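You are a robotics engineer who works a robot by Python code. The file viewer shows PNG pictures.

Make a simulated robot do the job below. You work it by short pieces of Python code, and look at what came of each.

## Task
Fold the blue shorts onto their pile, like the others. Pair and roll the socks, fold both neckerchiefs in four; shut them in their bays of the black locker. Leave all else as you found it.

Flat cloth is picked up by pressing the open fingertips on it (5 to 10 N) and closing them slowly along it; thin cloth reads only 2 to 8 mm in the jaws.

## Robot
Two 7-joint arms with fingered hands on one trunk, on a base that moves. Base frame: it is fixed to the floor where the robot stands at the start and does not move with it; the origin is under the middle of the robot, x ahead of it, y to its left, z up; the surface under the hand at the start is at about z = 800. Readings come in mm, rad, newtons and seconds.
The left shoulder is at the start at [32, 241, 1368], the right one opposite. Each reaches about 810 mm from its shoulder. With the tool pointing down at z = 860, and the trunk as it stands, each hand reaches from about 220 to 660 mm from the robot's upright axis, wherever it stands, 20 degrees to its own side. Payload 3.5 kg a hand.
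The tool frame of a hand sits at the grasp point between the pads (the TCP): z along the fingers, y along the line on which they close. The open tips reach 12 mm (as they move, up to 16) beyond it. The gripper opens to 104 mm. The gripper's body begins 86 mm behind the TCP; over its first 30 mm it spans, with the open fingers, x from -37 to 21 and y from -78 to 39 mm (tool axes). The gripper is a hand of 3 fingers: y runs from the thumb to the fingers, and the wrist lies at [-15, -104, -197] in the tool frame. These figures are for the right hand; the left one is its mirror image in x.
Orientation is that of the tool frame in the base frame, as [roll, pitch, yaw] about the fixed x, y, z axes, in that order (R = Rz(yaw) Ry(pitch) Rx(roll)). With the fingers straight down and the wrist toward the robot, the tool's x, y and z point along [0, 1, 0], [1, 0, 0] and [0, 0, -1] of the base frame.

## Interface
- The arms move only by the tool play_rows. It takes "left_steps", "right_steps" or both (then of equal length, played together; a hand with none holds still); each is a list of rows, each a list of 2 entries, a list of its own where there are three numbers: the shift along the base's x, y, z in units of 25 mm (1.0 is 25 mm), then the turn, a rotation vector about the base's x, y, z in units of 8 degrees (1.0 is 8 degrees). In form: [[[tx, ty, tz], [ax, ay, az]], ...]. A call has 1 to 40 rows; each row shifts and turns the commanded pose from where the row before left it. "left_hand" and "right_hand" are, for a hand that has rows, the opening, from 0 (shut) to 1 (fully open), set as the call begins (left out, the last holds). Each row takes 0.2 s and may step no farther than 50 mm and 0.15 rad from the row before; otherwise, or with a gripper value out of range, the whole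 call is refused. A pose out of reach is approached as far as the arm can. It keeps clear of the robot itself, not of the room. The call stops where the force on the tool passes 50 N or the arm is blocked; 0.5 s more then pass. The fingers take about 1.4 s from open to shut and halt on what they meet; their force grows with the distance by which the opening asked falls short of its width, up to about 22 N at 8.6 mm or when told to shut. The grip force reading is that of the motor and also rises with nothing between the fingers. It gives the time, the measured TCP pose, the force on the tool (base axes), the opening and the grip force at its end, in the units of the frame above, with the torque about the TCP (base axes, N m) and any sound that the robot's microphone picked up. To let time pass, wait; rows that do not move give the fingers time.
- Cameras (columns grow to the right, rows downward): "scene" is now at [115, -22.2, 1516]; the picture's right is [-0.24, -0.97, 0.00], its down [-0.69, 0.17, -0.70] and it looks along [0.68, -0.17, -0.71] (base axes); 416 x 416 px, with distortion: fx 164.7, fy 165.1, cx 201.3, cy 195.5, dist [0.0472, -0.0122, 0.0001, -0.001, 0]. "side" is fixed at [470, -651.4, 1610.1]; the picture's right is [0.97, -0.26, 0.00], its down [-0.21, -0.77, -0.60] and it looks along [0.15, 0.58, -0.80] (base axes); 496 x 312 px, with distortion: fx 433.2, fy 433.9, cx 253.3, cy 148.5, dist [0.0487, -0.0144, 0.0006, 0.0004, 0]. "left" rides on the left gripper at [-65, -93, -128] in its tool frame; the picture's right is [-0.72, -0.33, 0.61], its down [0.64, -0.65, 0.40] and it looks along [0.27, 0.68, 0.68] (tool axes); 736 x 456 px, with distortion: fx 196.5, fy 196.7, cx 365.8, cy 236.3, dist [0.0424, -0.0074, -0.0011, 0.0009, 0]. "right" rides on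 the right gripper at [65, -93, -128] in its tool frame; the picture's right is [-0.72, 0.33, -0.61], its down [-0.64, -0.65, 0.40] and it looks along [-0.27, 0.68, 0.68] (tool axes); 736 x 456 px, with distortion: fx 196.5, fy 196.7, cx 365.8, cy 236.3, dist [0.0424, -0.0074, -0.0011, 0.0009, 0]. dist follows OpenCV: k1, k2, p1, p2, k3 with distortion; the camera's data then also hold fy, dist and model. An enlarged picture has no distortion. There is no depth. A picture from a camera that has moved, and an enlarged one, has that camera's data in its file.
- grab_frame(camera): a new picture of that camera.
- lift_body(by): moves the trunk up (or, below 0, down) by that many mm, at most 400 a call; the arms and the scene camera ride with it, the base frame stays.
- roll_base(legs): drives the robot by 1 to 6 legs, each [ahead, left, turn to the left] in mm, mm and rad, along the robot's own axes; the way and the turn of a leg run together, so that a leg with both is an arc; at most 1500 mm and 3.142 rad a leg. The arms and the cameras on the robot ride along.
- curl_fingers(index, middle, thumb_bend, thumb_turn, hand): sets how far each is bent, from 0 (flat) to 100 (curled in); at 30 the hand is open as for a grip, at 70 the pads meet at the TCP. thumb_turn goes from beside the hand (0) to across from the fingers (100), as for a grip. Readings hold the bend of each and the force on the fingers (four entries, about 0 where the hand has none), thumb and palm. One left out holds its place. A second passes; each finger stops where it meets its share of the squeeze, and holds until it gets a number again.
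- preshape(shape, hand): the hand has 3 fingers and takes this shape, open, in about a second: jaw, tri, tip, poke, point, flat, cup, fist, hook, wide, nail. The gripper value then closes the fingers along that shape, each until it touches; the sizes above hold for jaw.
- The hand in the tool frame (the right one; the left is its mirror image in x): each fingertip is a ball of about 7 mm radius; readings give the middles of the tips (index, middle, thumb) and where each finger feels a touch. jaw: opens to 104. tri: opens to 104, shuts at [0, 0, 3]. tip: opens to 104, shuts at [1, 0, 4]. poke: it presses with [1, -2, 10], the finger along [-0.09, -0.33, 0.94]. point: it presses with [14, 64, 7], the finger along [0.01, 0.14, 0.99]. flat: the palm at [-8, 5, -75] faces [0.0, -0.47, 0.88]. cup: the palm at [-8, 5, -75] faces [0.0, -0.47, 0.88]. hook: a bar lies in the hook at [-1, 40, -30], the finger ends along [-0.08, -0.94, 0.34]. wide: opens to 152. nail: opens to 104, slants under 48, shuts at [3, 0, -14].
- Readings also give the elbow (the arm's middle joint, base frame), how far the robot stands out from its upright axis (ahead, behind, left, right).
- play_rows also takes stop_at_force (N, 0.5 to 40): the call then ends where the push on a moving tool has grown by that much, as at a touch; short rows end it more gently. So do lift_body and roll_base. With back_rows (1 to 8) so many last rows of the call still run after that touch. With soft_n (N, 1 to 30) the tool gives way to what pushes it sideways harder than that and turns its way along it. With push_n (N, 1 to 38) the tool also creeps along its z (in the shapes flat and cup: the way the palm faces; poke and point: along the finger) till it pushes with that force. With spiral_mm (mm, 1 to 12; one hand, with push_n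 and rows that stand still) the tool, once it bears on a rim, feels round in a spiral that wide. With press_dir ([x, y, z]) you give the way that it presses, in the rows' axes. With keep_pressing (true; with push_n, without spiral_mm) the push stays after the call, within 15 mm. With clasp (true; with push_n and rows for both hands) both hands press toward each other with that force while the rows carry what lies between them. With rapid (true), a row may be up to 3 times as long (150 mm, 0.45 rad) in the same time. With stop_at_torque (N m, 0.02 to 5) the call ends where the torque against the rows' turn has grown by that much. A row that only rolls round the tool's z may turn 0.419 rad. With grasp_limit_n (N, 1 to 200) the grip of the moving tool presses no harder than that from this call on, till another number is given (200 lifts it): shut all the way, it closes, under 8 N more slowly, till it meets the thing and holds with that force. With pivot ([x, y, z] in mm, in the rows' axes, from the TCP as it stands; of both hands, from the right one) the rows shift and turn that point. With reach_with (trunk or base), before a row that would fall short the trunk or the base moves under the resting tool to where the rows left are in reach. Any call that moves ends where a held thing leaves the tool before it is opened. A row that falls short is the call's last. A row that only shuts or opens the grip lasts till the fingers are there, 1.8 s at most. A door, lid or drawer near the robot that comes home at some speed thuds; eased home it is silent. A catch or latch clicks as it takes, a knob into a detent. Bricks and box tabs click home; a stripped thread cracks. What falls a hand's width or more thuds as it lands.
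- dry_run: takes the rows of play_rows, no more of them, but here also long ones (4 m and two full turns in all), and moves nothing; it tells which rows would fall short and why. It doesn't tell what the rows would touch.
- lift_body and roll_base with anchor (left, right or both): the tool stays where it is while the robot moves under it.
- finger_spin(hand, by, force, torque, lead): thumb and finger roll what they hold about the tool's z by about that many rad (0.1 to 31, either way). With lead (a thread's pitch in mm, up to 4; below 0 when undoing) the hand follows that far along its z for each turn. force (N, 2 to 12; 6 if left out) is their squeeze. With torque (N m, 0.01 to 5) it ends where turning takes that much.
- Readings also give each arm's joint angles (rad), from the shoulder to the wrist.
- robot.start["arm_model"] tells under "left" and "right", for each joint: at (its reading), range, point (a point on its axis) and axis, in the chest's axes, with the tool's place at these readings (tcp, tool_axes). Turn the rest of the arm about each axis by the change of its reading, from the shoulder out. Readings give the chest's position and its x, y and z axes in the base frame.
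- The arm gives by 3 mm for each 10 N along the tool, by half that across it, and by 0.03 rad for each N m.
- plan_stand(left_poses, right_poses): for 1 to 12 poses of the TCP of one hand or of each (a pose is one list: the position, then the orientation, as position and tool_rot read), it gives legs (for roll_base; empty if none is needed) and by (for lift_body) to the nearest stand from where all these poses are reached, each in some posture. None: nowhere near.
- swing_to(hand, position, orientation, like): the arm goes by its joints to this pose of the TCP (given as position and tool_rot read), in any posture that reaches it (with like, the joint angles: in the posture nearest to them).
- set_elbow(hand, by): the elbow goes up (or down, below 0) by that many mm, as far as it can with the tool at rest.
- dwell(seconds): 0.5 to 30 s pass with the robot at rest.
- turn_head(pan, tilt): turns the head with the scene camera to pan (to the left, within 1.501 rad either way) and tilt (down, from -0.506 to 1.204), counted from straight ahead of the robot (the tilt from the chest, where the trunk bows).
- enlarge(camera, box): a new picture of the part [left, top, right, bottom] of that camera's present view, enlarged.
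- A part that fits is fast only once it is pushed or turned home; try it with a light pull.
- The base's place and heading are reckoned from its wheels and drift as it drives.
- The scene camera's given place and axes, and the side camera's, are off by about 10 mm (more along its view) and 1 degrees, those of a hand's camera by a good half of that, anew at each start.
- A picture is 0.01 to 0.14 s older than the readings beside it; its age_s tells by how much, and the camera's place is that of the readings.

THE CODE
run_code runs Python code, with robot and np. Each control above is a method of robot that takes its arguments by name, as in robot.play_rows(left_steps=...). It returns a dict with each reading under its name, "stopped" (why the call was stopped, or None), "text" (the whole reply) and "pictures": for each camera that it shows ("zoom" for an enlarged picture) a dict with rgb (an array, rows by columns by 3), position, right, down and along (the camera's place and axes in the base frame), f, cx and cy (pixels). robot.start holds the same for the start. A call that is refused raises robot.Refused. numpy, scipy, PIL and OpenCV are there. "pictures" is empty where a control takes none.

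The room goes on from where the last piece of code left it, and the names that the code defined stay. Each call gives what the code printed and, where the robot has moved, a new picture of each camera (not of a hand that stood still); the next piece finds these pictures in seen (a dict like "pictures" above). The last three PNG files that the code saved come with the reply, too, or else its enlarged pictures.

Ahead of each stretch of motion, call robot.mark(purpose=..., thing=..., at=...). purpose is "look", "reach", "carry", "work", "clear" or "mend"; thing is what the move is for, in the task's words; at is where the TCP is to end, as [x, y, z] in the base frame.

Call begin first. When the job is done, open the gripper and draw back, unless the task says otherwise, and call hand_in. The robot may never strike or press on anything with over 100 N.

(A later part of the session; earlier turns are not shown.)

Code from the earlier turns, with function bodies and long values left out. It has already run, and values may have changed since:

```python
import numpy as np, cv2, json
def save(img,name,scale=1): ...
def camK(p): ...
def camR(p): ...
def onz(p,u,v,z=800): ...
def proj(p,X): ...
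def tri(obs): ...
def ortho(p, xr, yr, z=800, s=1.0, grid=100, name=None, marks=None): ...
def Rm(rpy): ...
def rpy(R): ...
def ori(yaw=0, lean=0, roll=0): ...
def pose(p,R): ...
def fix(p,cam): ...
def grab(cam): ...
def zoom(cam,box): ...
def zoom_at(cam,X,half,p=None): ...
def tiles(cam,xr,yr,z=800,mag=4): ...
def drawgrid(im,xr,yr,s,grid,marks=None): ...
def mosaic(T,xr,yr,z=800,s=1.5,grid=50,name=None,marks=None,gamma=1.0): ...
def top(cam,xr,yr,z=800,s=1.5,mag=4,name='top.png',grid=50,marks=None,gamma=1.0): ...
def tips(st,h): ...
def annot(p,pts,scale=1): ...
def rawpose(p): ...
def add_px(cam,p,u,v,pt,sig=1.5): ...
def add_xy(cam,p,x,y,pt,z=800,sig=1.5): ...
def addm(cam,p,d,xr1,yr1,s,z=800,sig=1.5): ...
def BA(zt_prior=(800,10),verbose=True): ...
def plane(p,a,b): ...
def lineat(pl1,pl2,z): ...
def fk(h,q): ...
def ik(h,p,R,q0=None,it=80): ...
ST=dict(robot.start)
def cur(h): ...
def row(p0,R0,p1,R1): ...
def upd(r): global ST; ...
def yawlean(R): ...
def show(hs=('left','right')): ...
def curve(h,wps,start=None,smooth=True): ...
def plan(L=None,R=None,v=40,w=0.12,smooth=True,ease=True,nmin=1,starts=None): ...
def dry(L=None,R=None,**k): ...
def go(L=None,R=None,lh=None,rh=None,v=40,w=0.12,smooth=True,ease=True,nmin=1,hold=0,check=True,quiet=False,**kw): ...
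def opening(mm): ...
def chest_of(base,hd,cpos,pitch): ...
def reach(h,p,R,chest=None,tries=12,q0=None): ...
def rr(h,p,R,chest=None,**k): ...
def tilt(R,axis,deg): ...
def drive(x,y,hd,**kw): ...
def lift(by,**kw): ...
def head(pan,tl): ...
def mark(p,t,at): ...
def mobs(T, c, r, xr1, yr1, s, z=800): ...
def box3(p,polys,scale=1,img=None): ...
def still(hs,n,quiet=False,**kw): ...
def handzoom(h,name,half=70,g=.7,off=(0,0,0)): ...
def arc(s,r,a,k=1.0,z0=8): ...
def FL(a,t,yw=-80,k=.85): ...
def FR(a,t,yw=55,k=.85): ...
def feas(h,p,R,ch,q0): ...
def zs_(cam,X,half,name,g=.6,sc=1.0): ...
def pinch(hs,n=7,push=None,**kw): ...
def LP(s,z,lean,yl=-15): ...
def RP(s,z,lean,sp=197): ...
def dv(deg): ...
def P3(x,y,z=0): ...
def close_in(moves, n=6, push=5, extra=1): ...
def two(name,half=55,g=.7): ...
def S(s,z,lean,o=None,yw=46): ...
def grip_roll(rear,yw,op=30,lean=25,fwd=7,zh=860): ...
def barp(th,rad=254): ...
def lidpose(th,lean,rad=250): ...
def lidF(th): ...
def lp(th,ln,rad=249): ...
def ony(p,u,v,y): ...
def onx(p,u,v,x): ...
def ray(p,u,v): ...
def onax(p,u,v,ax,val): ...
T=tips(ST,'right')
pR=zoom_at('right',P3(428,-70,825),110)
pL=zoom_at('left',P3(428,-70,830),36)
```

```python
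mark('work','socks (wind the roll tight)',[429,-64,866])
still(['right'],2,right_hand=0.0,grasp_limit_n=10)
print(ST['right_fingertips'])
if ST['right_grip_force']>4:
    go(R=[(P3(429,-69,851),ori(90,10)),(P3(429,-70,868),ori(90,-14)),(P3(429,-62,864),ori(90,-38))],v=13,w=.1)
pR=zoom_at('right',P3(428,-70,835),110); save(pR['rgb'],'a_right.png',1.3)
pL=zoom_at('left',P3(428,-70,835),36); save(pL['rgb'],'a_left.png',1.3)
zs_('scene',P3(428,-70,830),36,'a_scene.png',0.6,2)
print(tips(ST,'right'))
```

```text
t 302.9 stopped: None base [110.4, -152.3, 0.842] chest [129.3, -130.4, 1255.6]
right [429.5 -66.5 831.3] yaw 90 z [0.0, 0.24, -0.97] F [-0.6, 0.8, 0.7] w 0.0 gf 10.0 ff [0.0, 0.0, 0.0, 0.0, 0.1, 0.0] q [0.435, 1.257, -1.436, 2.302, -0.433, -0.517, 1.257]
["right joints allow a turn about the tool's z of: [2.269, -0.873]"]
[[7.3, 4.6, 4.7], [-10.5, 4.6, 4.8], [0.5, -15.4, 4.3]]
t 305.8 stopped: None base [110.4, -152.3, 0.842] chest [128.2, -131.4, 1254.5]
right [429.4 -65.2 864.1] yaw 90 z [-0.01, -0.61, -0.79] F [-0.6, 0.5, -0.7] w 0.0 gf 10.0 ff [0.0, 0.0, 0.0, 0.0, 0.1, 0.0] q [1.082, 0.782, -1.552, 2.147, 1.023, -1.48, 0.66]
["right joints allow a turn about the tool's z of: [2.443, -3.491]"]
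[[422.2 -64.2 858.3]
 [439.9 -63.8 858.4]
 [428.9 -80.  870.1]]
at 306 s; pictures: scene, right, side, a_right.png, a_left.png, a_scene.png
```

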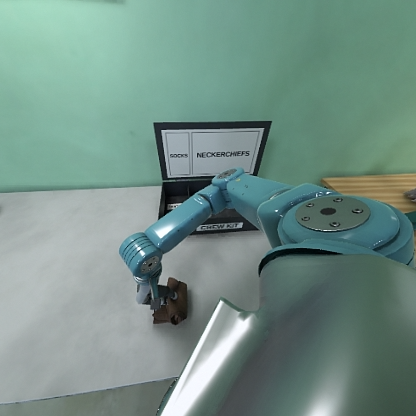

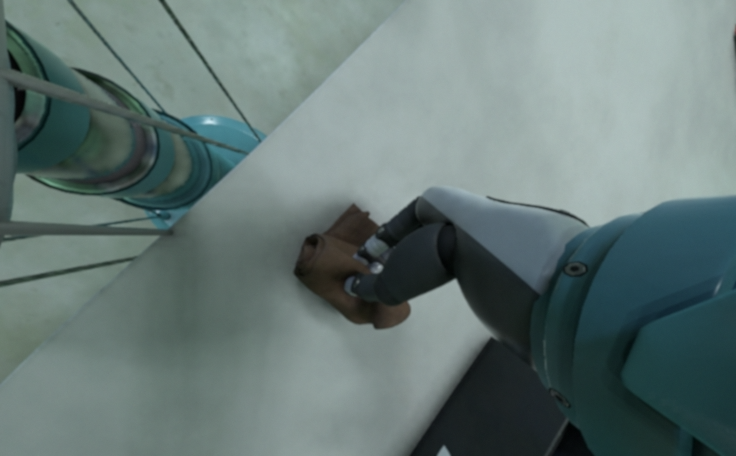

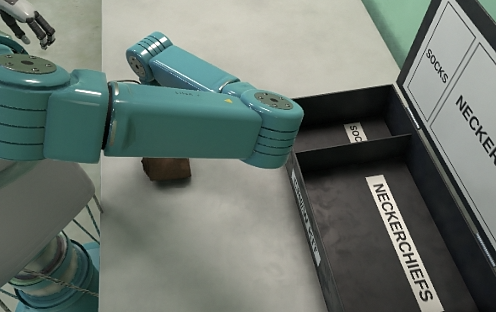

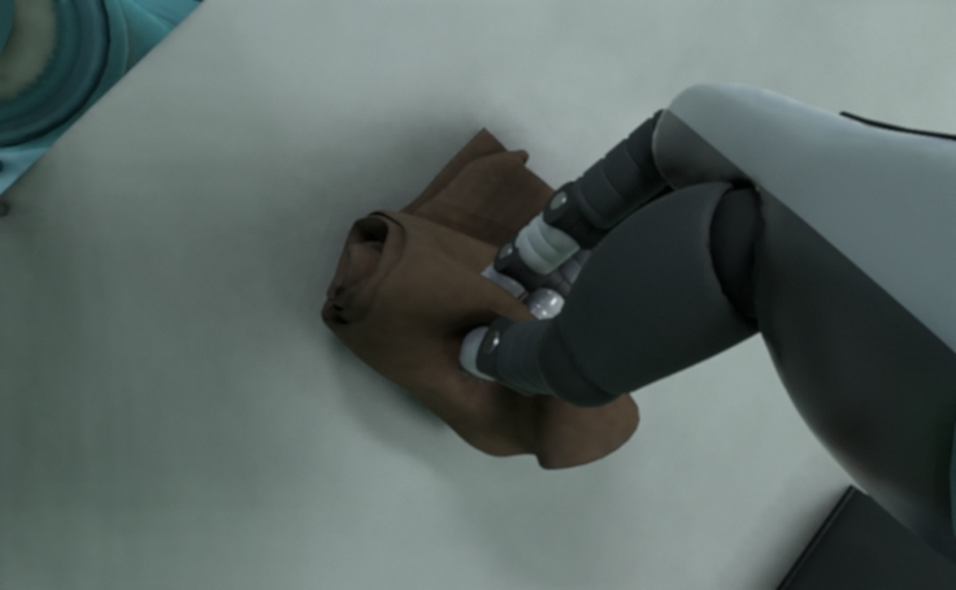

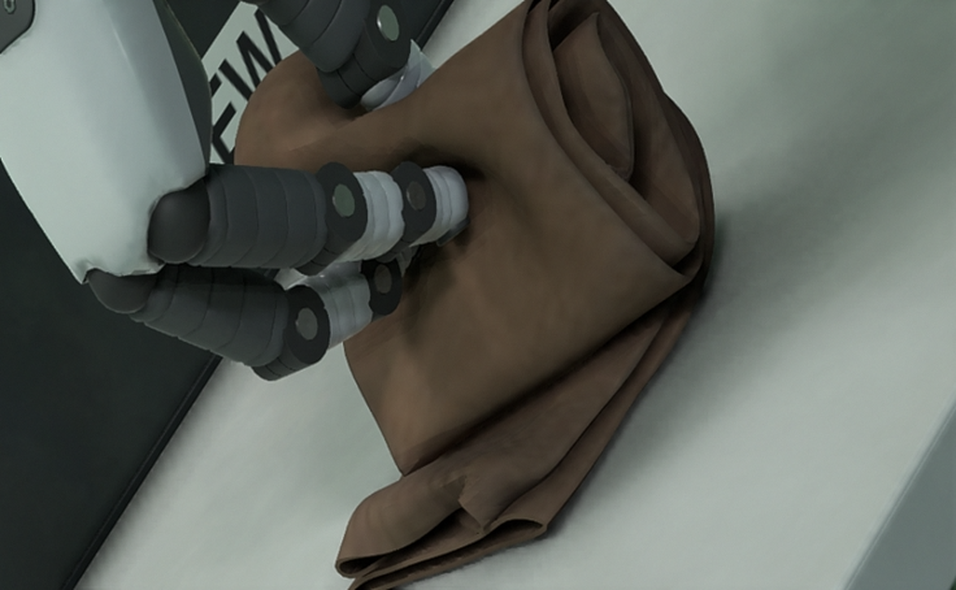

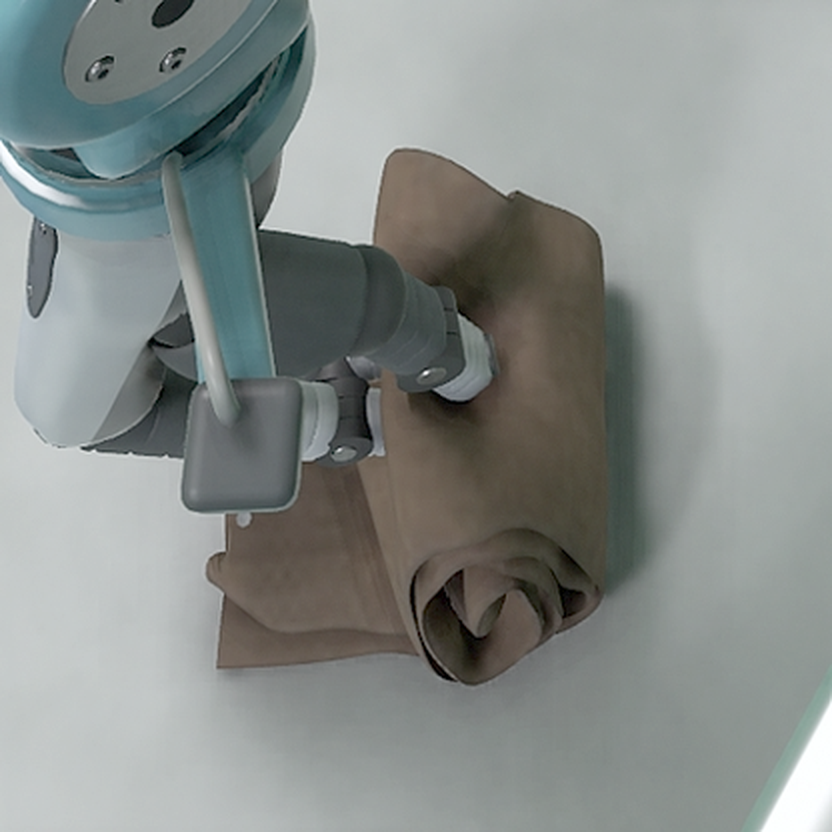

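```python
mark('work','socks (wind the roll tight)',[429,-34,846])
go(R=[(P3(429,-47,861),ori(90,-50)),(P3(429,-34,846),ori(90,-58))],v=11,w=.09)
pR=zoom_at('right',P3(428,-55,825),110); save(pR['rgb'],'a_right.png',1.3)
pL=zoom_at('left',P3(428,-55,830),36); save(pL['rgb'],'a_left.png',1.3)
zs_('scene',P3(428,-60,825),36,'a_scene.png',0.6,2)
print(tips(ST,'right'))
```

```text
t 307.5 stopped: None base [110.4, -152.3, 0.842] chest [128.2, -131.5, 1254.5]
right [430.4 -31.6 842.9] yaw 90 z [0.0, -0.85, -0.53] F [-1.0, 0.5, 0.8] w 0.0 gf 9.7 ff [0.1, 0.1, 0.1, 0.0, 0.1, 0.1] q [1.119, 0.447, -1.588, 1.662, 1.234, -1.689, 0.536]
["right joints allow a turn about the tool's z of: [1.92, -1.571]"]
[[423.2 -32.7 837.1]
 [440.9 -32.2 837.1]
 [429.9 -43.4 853.7]]
at 307 s; pictures: scene, right, side, a_right.png, a_left.png, a_scene.png
```

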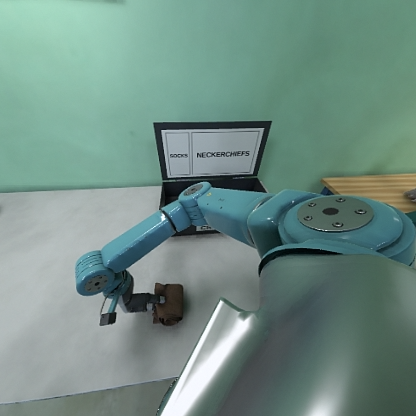

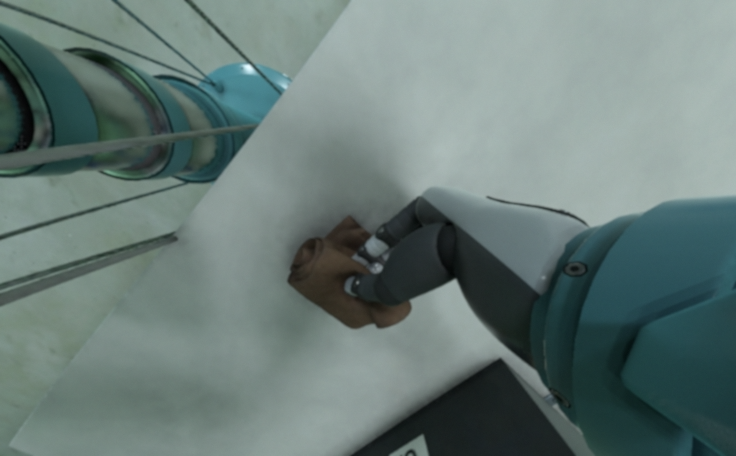

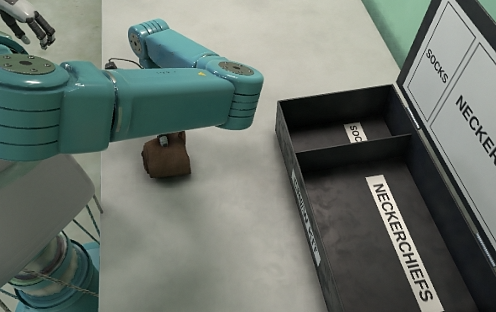

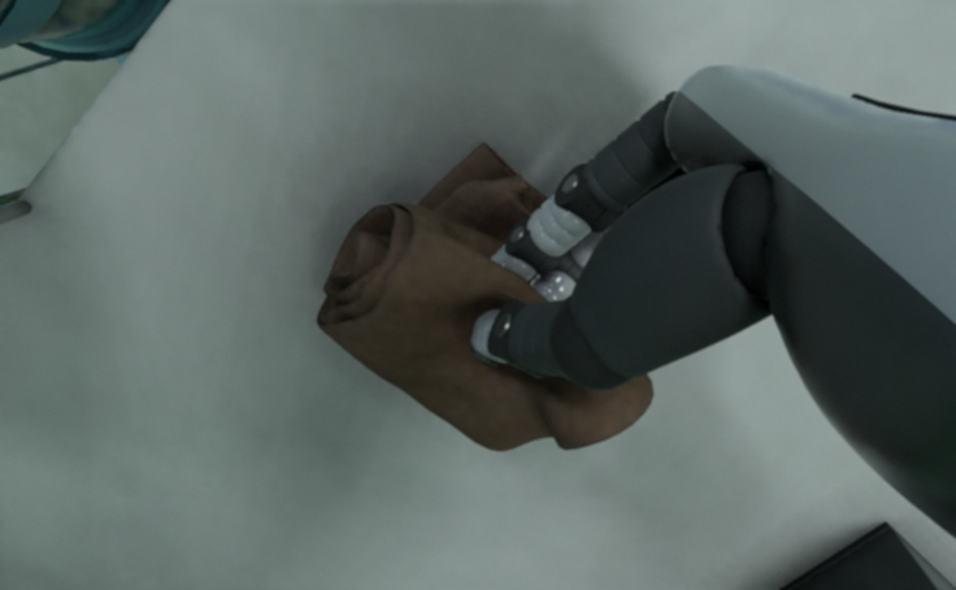

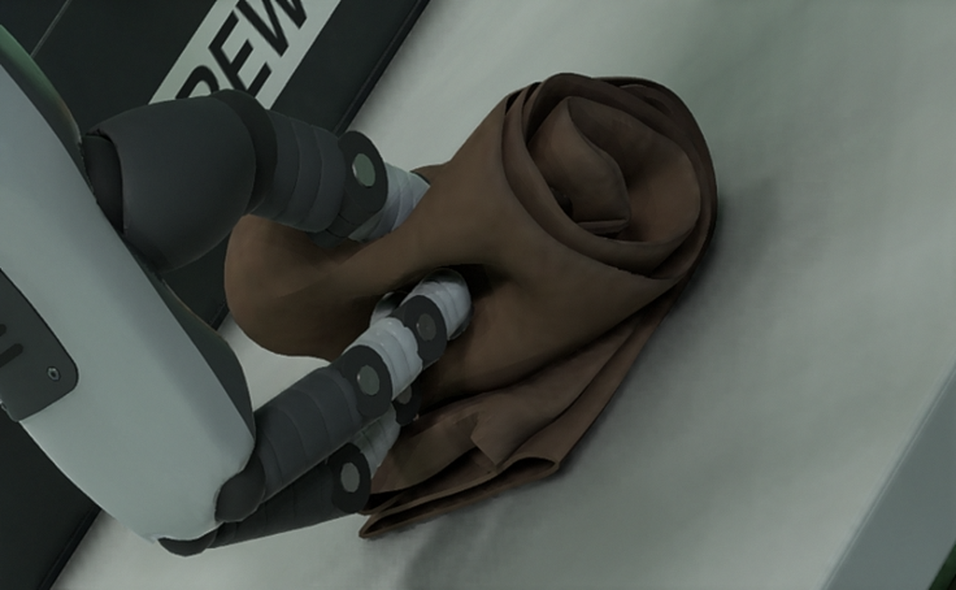

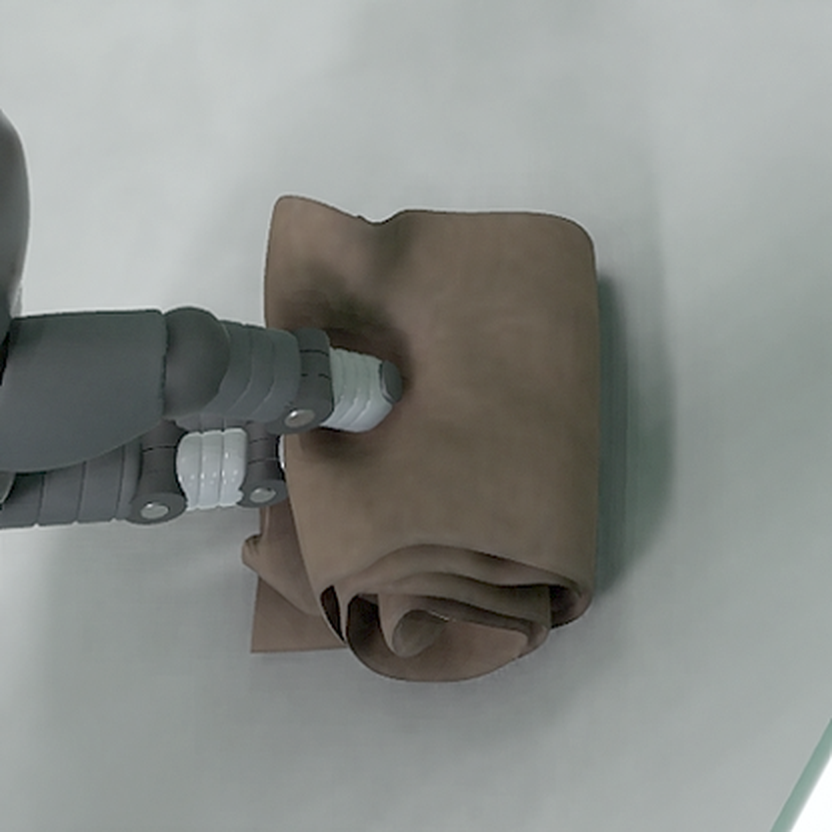

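```python
mark('clear','socks',[430,-20,890])
go(R=[(P3(430,-33,843),ori(90,-58))],rh=opening(20),nmin=3,quiet=True,grasp_limit_n=200)
go(R=[(P3(430,-12,850),ori(90,-55)),(P3(430,0,868),ori(90,-44)),(P3(430,-25,892),ori(90,-18))],v=16,w=.12)
pR=zoom_at('right',P3(428,-55,825),90); save(pR['rgb'],'a_right.png',1.3)
pL=zoom_at('left',P3(428,-55,830),36); save(pL['rgb'],'a_left.png',1.3)
pS=zoom_at('scene',P3(428,-60,825),36); save(pS['rgb'],'a_scene.png',2)
```

```text
t 310.9 stopped: None base [110.4, -152.3, 0.842] chest [128.9, -131.3, 1254.3]
right [430.1 -26.  891.1] yaw 90 z [-0.0, -0.31, -0.95] F [-0.6, 0.5, -0.3] w 20.2 gf 0.1 ff [0.0, 0.0, 0.0, 0.0, 0.0, 0.0] q [1.063, 0.915, -1.492, 2.323, 0.826, -1.272, 0.709]
["right joints allow a turn about the tool's z of: [1.92, -3.84]"]
at 311 s; pictures: scene, right, side, a_right.png, a_left.png, a_scene.png
```

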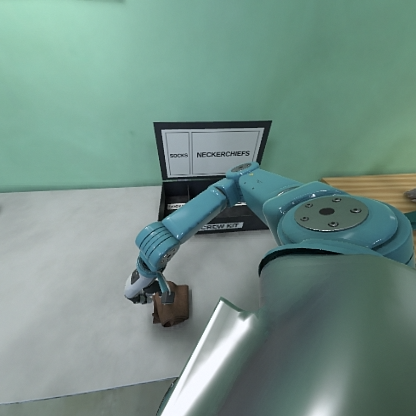

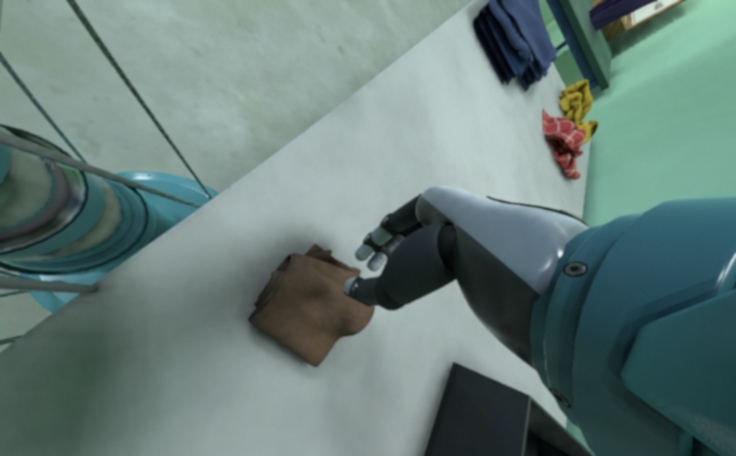

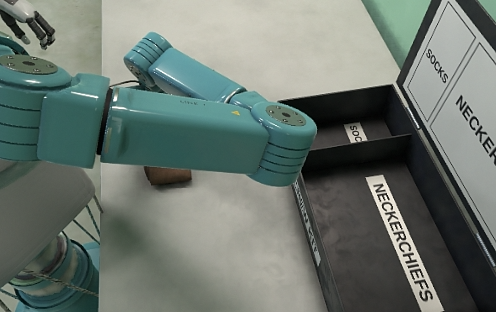

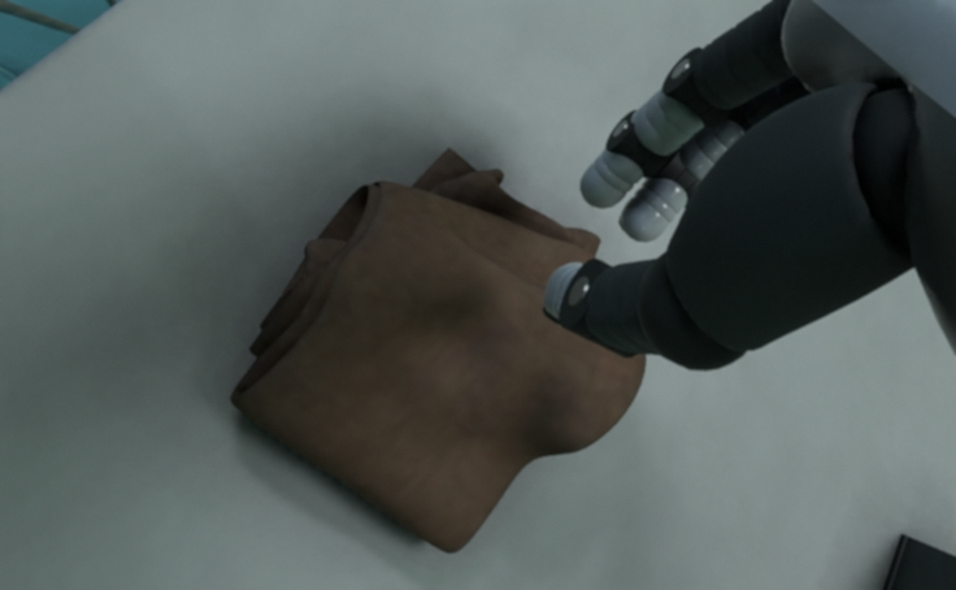

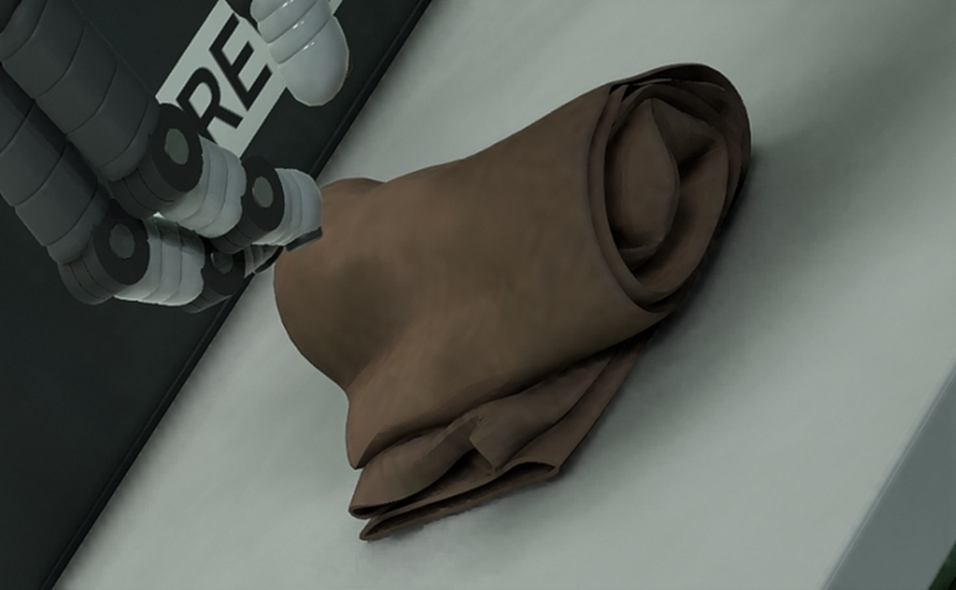

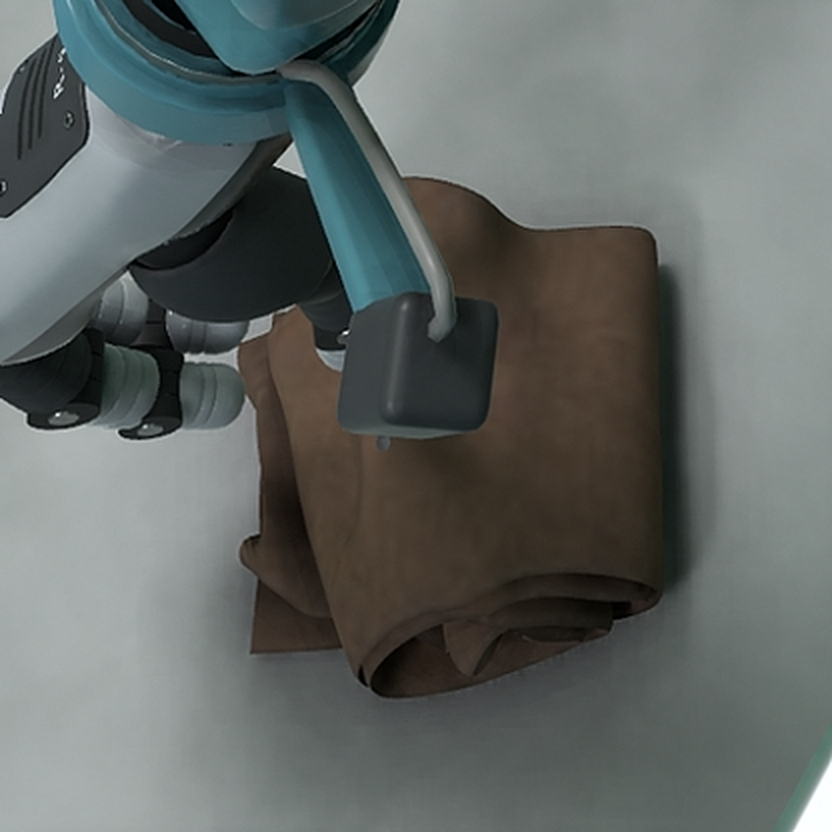

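```python
s=2;l=1.3
print('cuff near',tri([(pS,250/s,652/s),(pL,558/l,474/l),(pR,449/l,149/l)]), onz(pR,449/l,149/l,804))
print('top cuff far',tri([(pS,240/s,345/s),(pL,351/l,511/l),(pR,598/l,238/l)]))
print('top cuff near',tri([(pS,241/s,545/s),(pR,501/l,172/l)]))
print('rear near',tri([(pS,662/s,590/s),(pR,233/l,400/l)]))
print('rear far',tri([(pS,656/s,238/s),(pR,455/l,551/l)]))
print('front near',tri([(pS,362/s,672/s),(pR,375/l,184/l),(pL,655/l,315/l)]))
print('cuff far',onz(pL,363/l,538/l,804))
```

```text
cuff near (array([391.4, -14.6, 801.2]), [3.0, 1.0, 2.0]) [392.8 -14.  804. ]
top cuff far (array([458.1,  -8.1, 813.8]), [2.6, 1.1, 1.5])
top cuff near (array([409.6, -13.9, 817.8]), [2.2, 2.2])
rear near (array([ 391.7, -120.2,  789.8]), [0.3, 0.3])
rear far (array([ 479.9, -123.7,  797.2]), [3.4, 3.4])
front near (array([377.8, -45.4, 811.9]), [1.2, 3.9, 4.0])
cuff far [464.8 -10.  804. ]
at 311 s; pictures: none, as the robot has not moved
```

```python
mark('reach','socks',[428,-63,816])
go(R=[(P3(429,-55,886),ori(90,-8)),(P3(428,-69,862),ori(90,0))],rh=1.0,v=12,quiet=True)
go(R=[(P3(428,-69,832),ori(90,0)),(P3(428,-62,816),ori(90,0))],v=12,stop_at_force=6)
pL=zoom_at('left',P3(428,-60,825),40); save(pL['rgb'],'a_left.png',1.3)
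pR=zoom_at('right',P3(428,-60,820),120); save(pR['rgb'],'a_right.png',1.3)
print(tips(ST,'right'))
```

```text
t 315.3 stopped: None base [110.4, -152.3, 0.842] chest [128.8, -131.3, 1254.4]
right [430.6 -61.7 814.5] yaw 90 z [0.0, -0.0, -1.0] F [0.5, 0.3, 1.5] w 97.0 gf 0.0 ff [0.1, 0.1, 0.1, 0.0, 0.0, 0.0] q [0.663, 1.138, -1.539, 2.293, 0.124, -0.75, 0.885]
["right joints allow a turn about the tool's z of: [2.094, -0.698]"]
[[ 424.9   -8.1  810.9]
 [ 441.6   -2.8  810.3]
 [ 430.6 -121.8  813.9]]
at 316 s; pictures: scene, right, side, a_left.png, a_right.png
```

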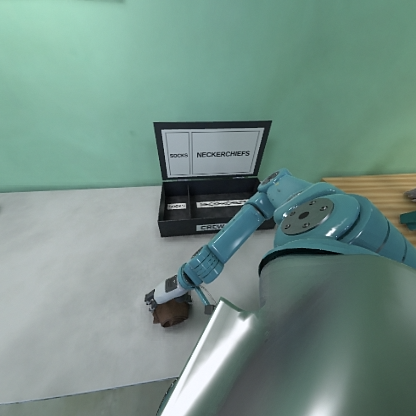

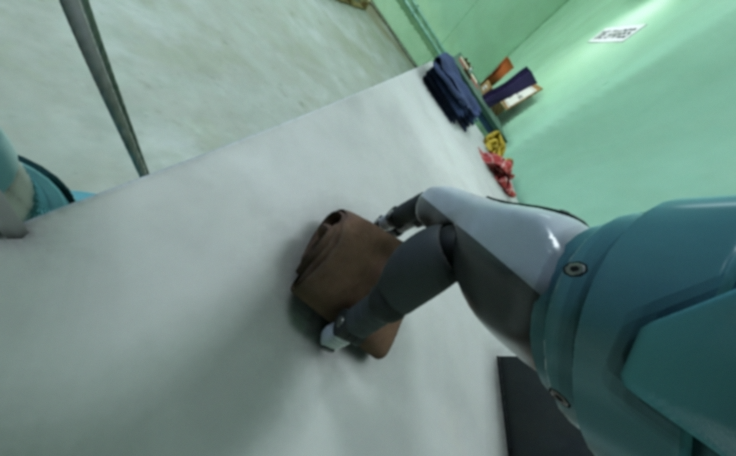

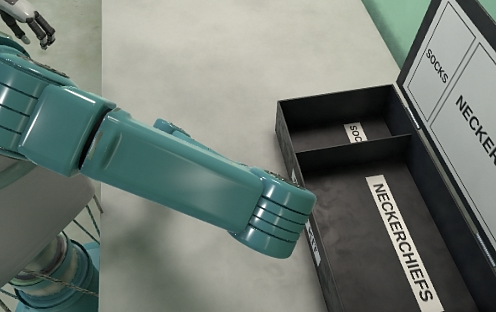

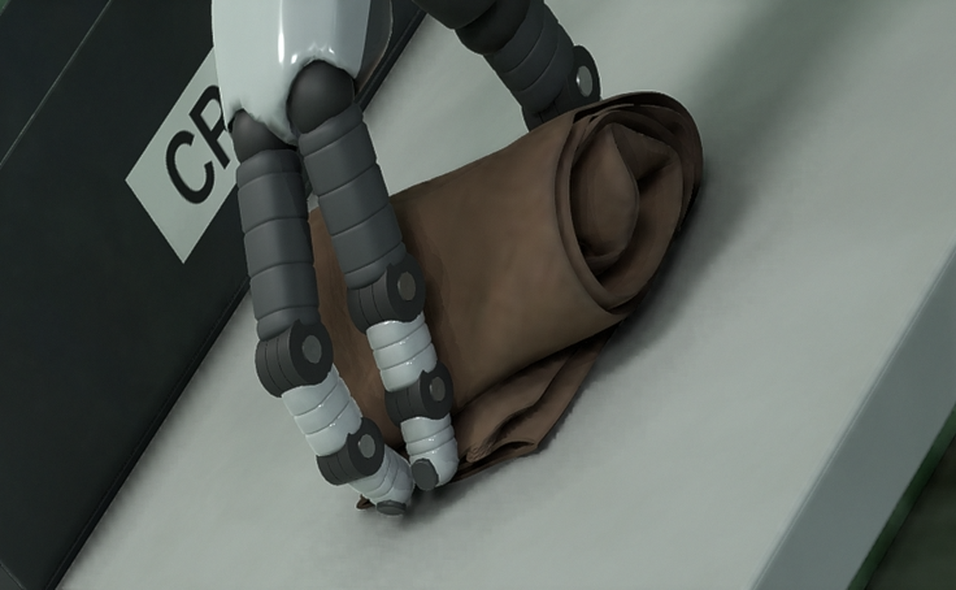

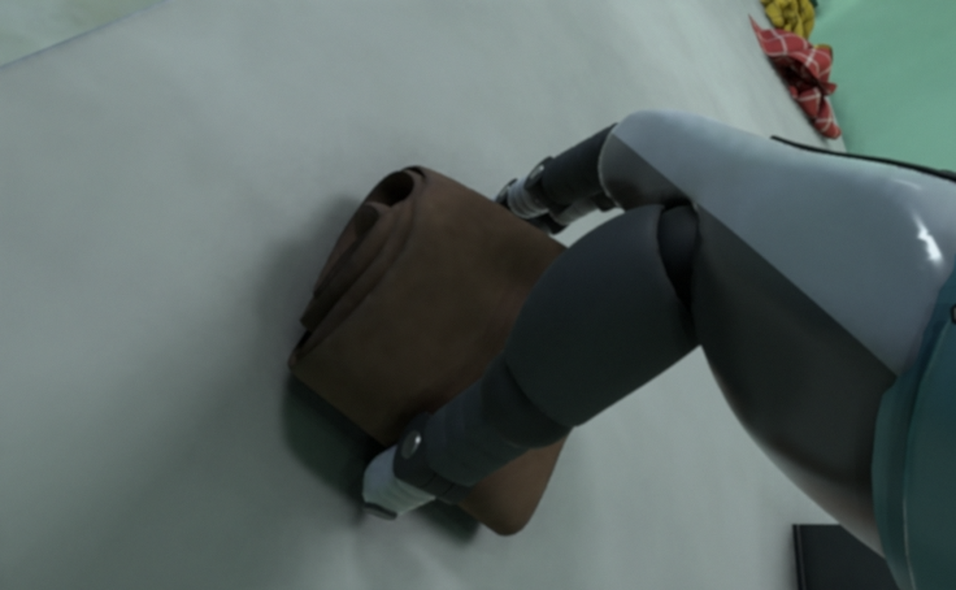

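```python
go(R=[(P3(430,-56,815.5),ori(90,0))],rh=opening(36),nmin=5,grasp_limit_n=7)
pL=zoom_at('left',P3(428,-55,825),40); save(pL['rgb'],'a_left.png',1.3)
pR=zoom_at('right',P3(428,-55,820),120); save(pR['rgb'],'a_right.png',1.3)
zs_('scene',P3(428,-55,825),36,'a_scene.png',0.6,2)
print(tips(ST,'right'))
```

```text
t 319.5 stopped: None base [110.4, -152.3, 0.842] chest [128.8, -131.3, 1254.3]
right [429.3 -56.3 815.7] yaw 90 z [0.0, 0.01, -1.0] F [0.0, -1.0, 0.3] w 37.1 gf 6.4 ff [0.0, 0.0, 0.0, 0.0, 0.0, 0.0] q [0.674, 1.121, -1.538, 2.286, 0.136, -0.754, 0.873]
["right joints allow a turn about the tool's z of: [1.92, -0.698]"]
[[423.1 -33.6 812.6]
 [440.3 -30.8 812.4]
 [428.2 -78.8 813.8]]
at 320 s; pictures: scene, right, side, a_left.png, a_right.png, a_scene.png
```

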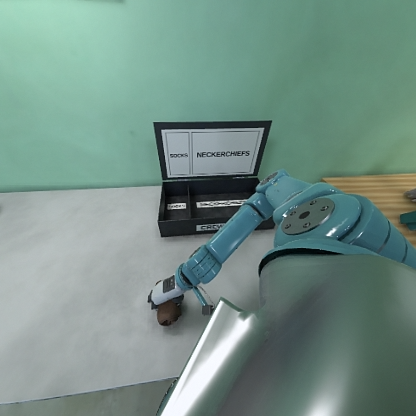

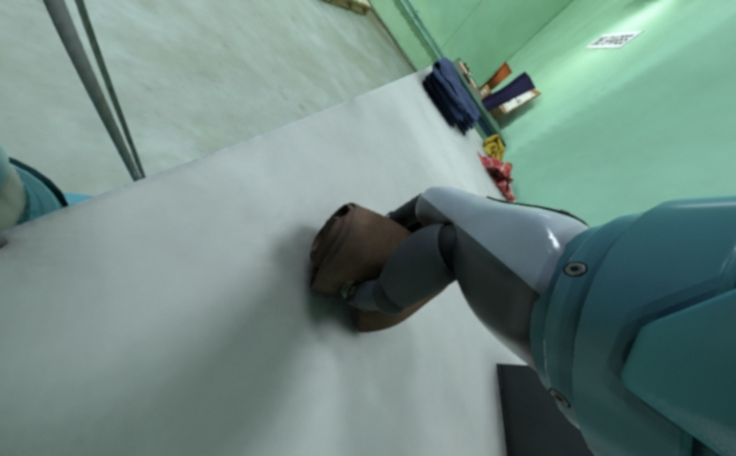

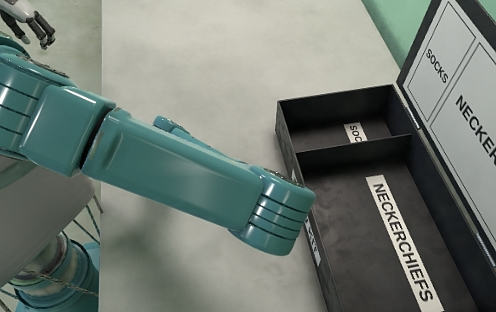

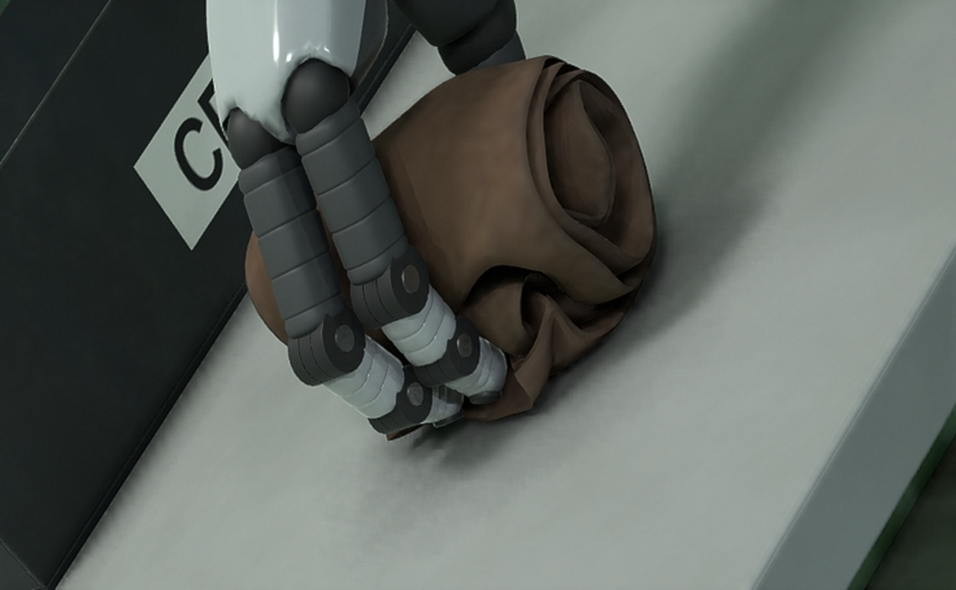

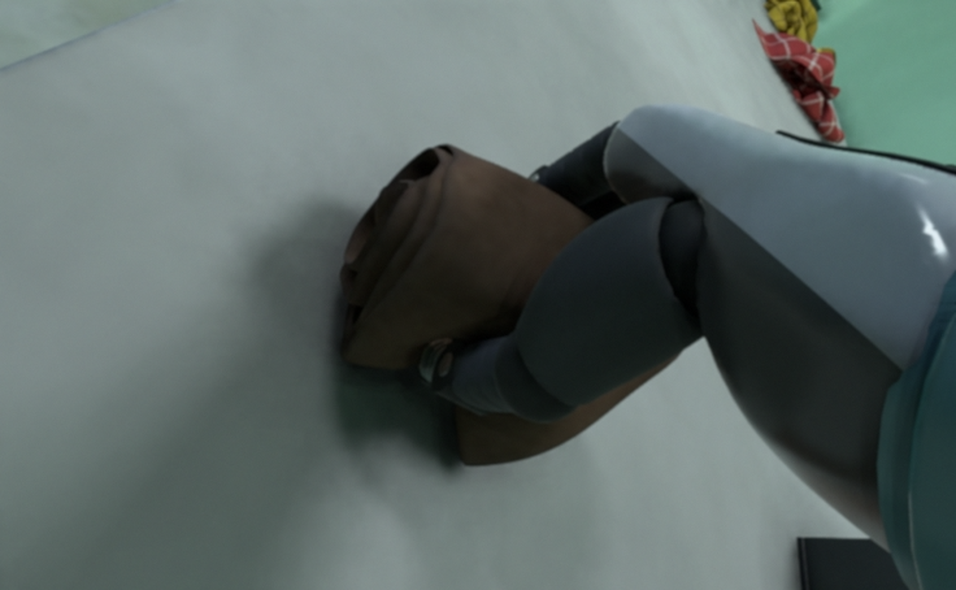

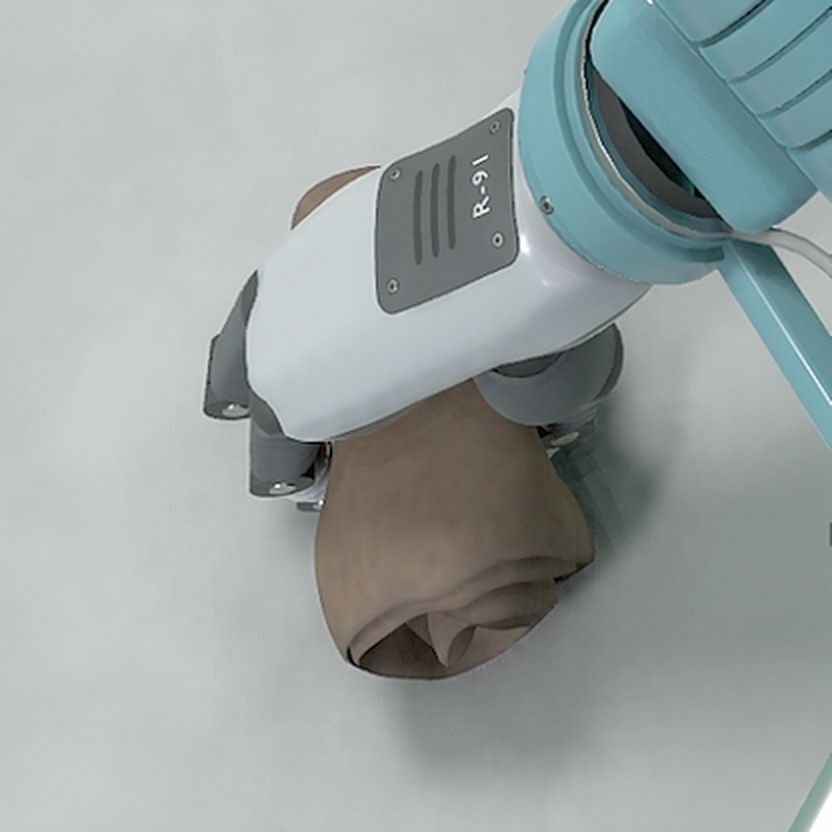

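```python
mark('carry','socks',[780,-87,960])
go(R=[(P3(432,-56,850),ori(90,-2))],v=12,quiet=True,ease=False)
print(ST['right_grip_width'],ST['right_grip_force'])
pL=zoom_at('left',P3(428,-55,855),40); save(pL['rgb'],'a_left.png',1.3)
path=[(P3(520,-50,915),ori(65,-6)),(P3(640,-70,962),ori(30,-8)),(P3(778,-87,962),ori(-1,-10))]
dry(None,path+[(P3(778,-87,828),ori(-1,-25))])
```

```text
30.8 0.5
19 rows: every row is in reach
at 321 s; pictures: scene, right, side, a_left.png
```

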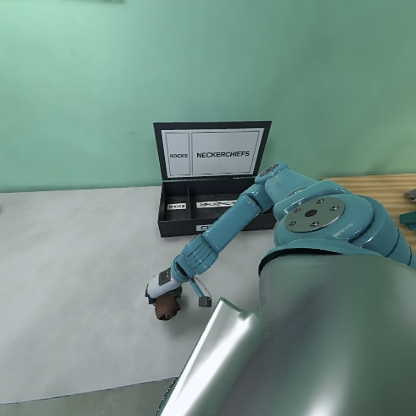

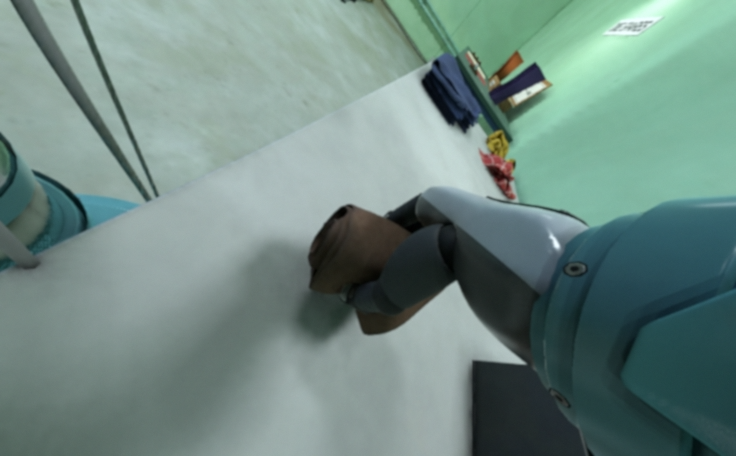

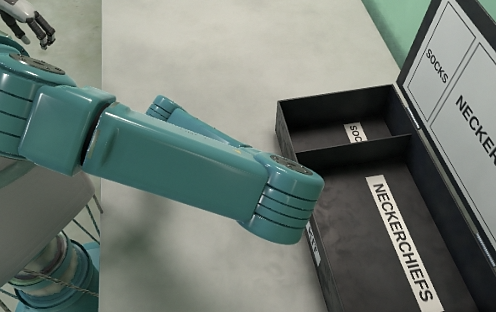

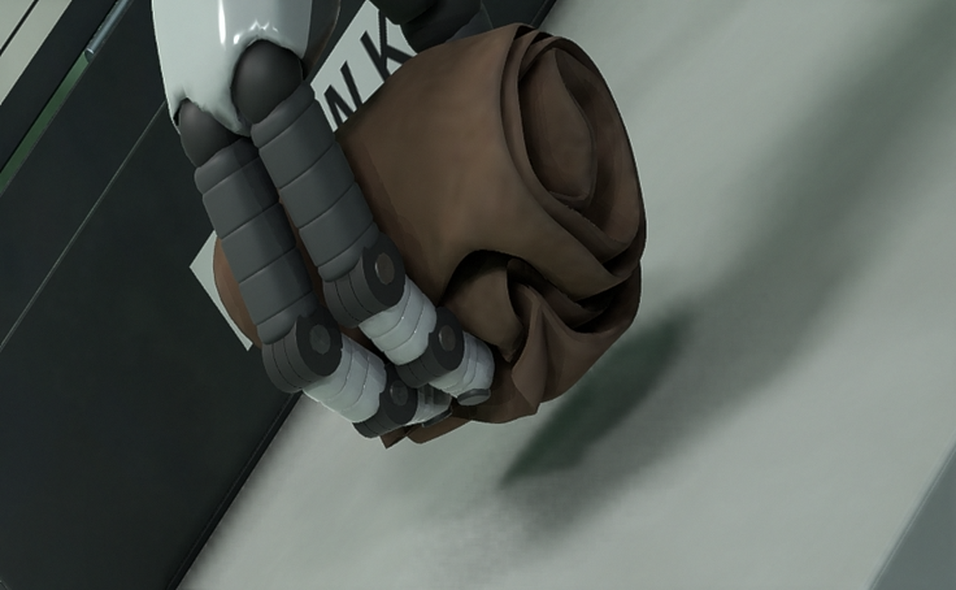

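```python
go(R=path,rh=opening(26),v=32,w=.12)
pR=zoom_at('right',P3(790,-87,860),170); save(pR['rgb'],'a_right.png',1.3)
pS=zoom_at('scene',P3(790,-87,880),45); save(pS['rgb'],'a_scene.png',2)
pD=zoom_at('side',P3(790,-87,900),70); save(pD['rgb'],'a_side.png',2)
```

```text
t 324.9 stopped: None base [110.4, -152.3, 0.842] chest [128.0, -130.9, 1255.4]
right [772.6 -89.4 964.5] yaw -1 z [-0.17, 0.01, -0.98] F [-0.4, 0.0, -1.3] w 24.6 gf 0.3 ff [0.0, 0.0, 0.1, 0.0, 0.0, 0.0] q [1.168, 1.196, -1.19, 1.696, 0.923, -1.405, 1.391]
["right joints allow a turn about the tool's z of: [1.745, -2.269]"]
at 325 s; pictures: scene, right, side, a_right.png, a_scene.png, a_side.png
```

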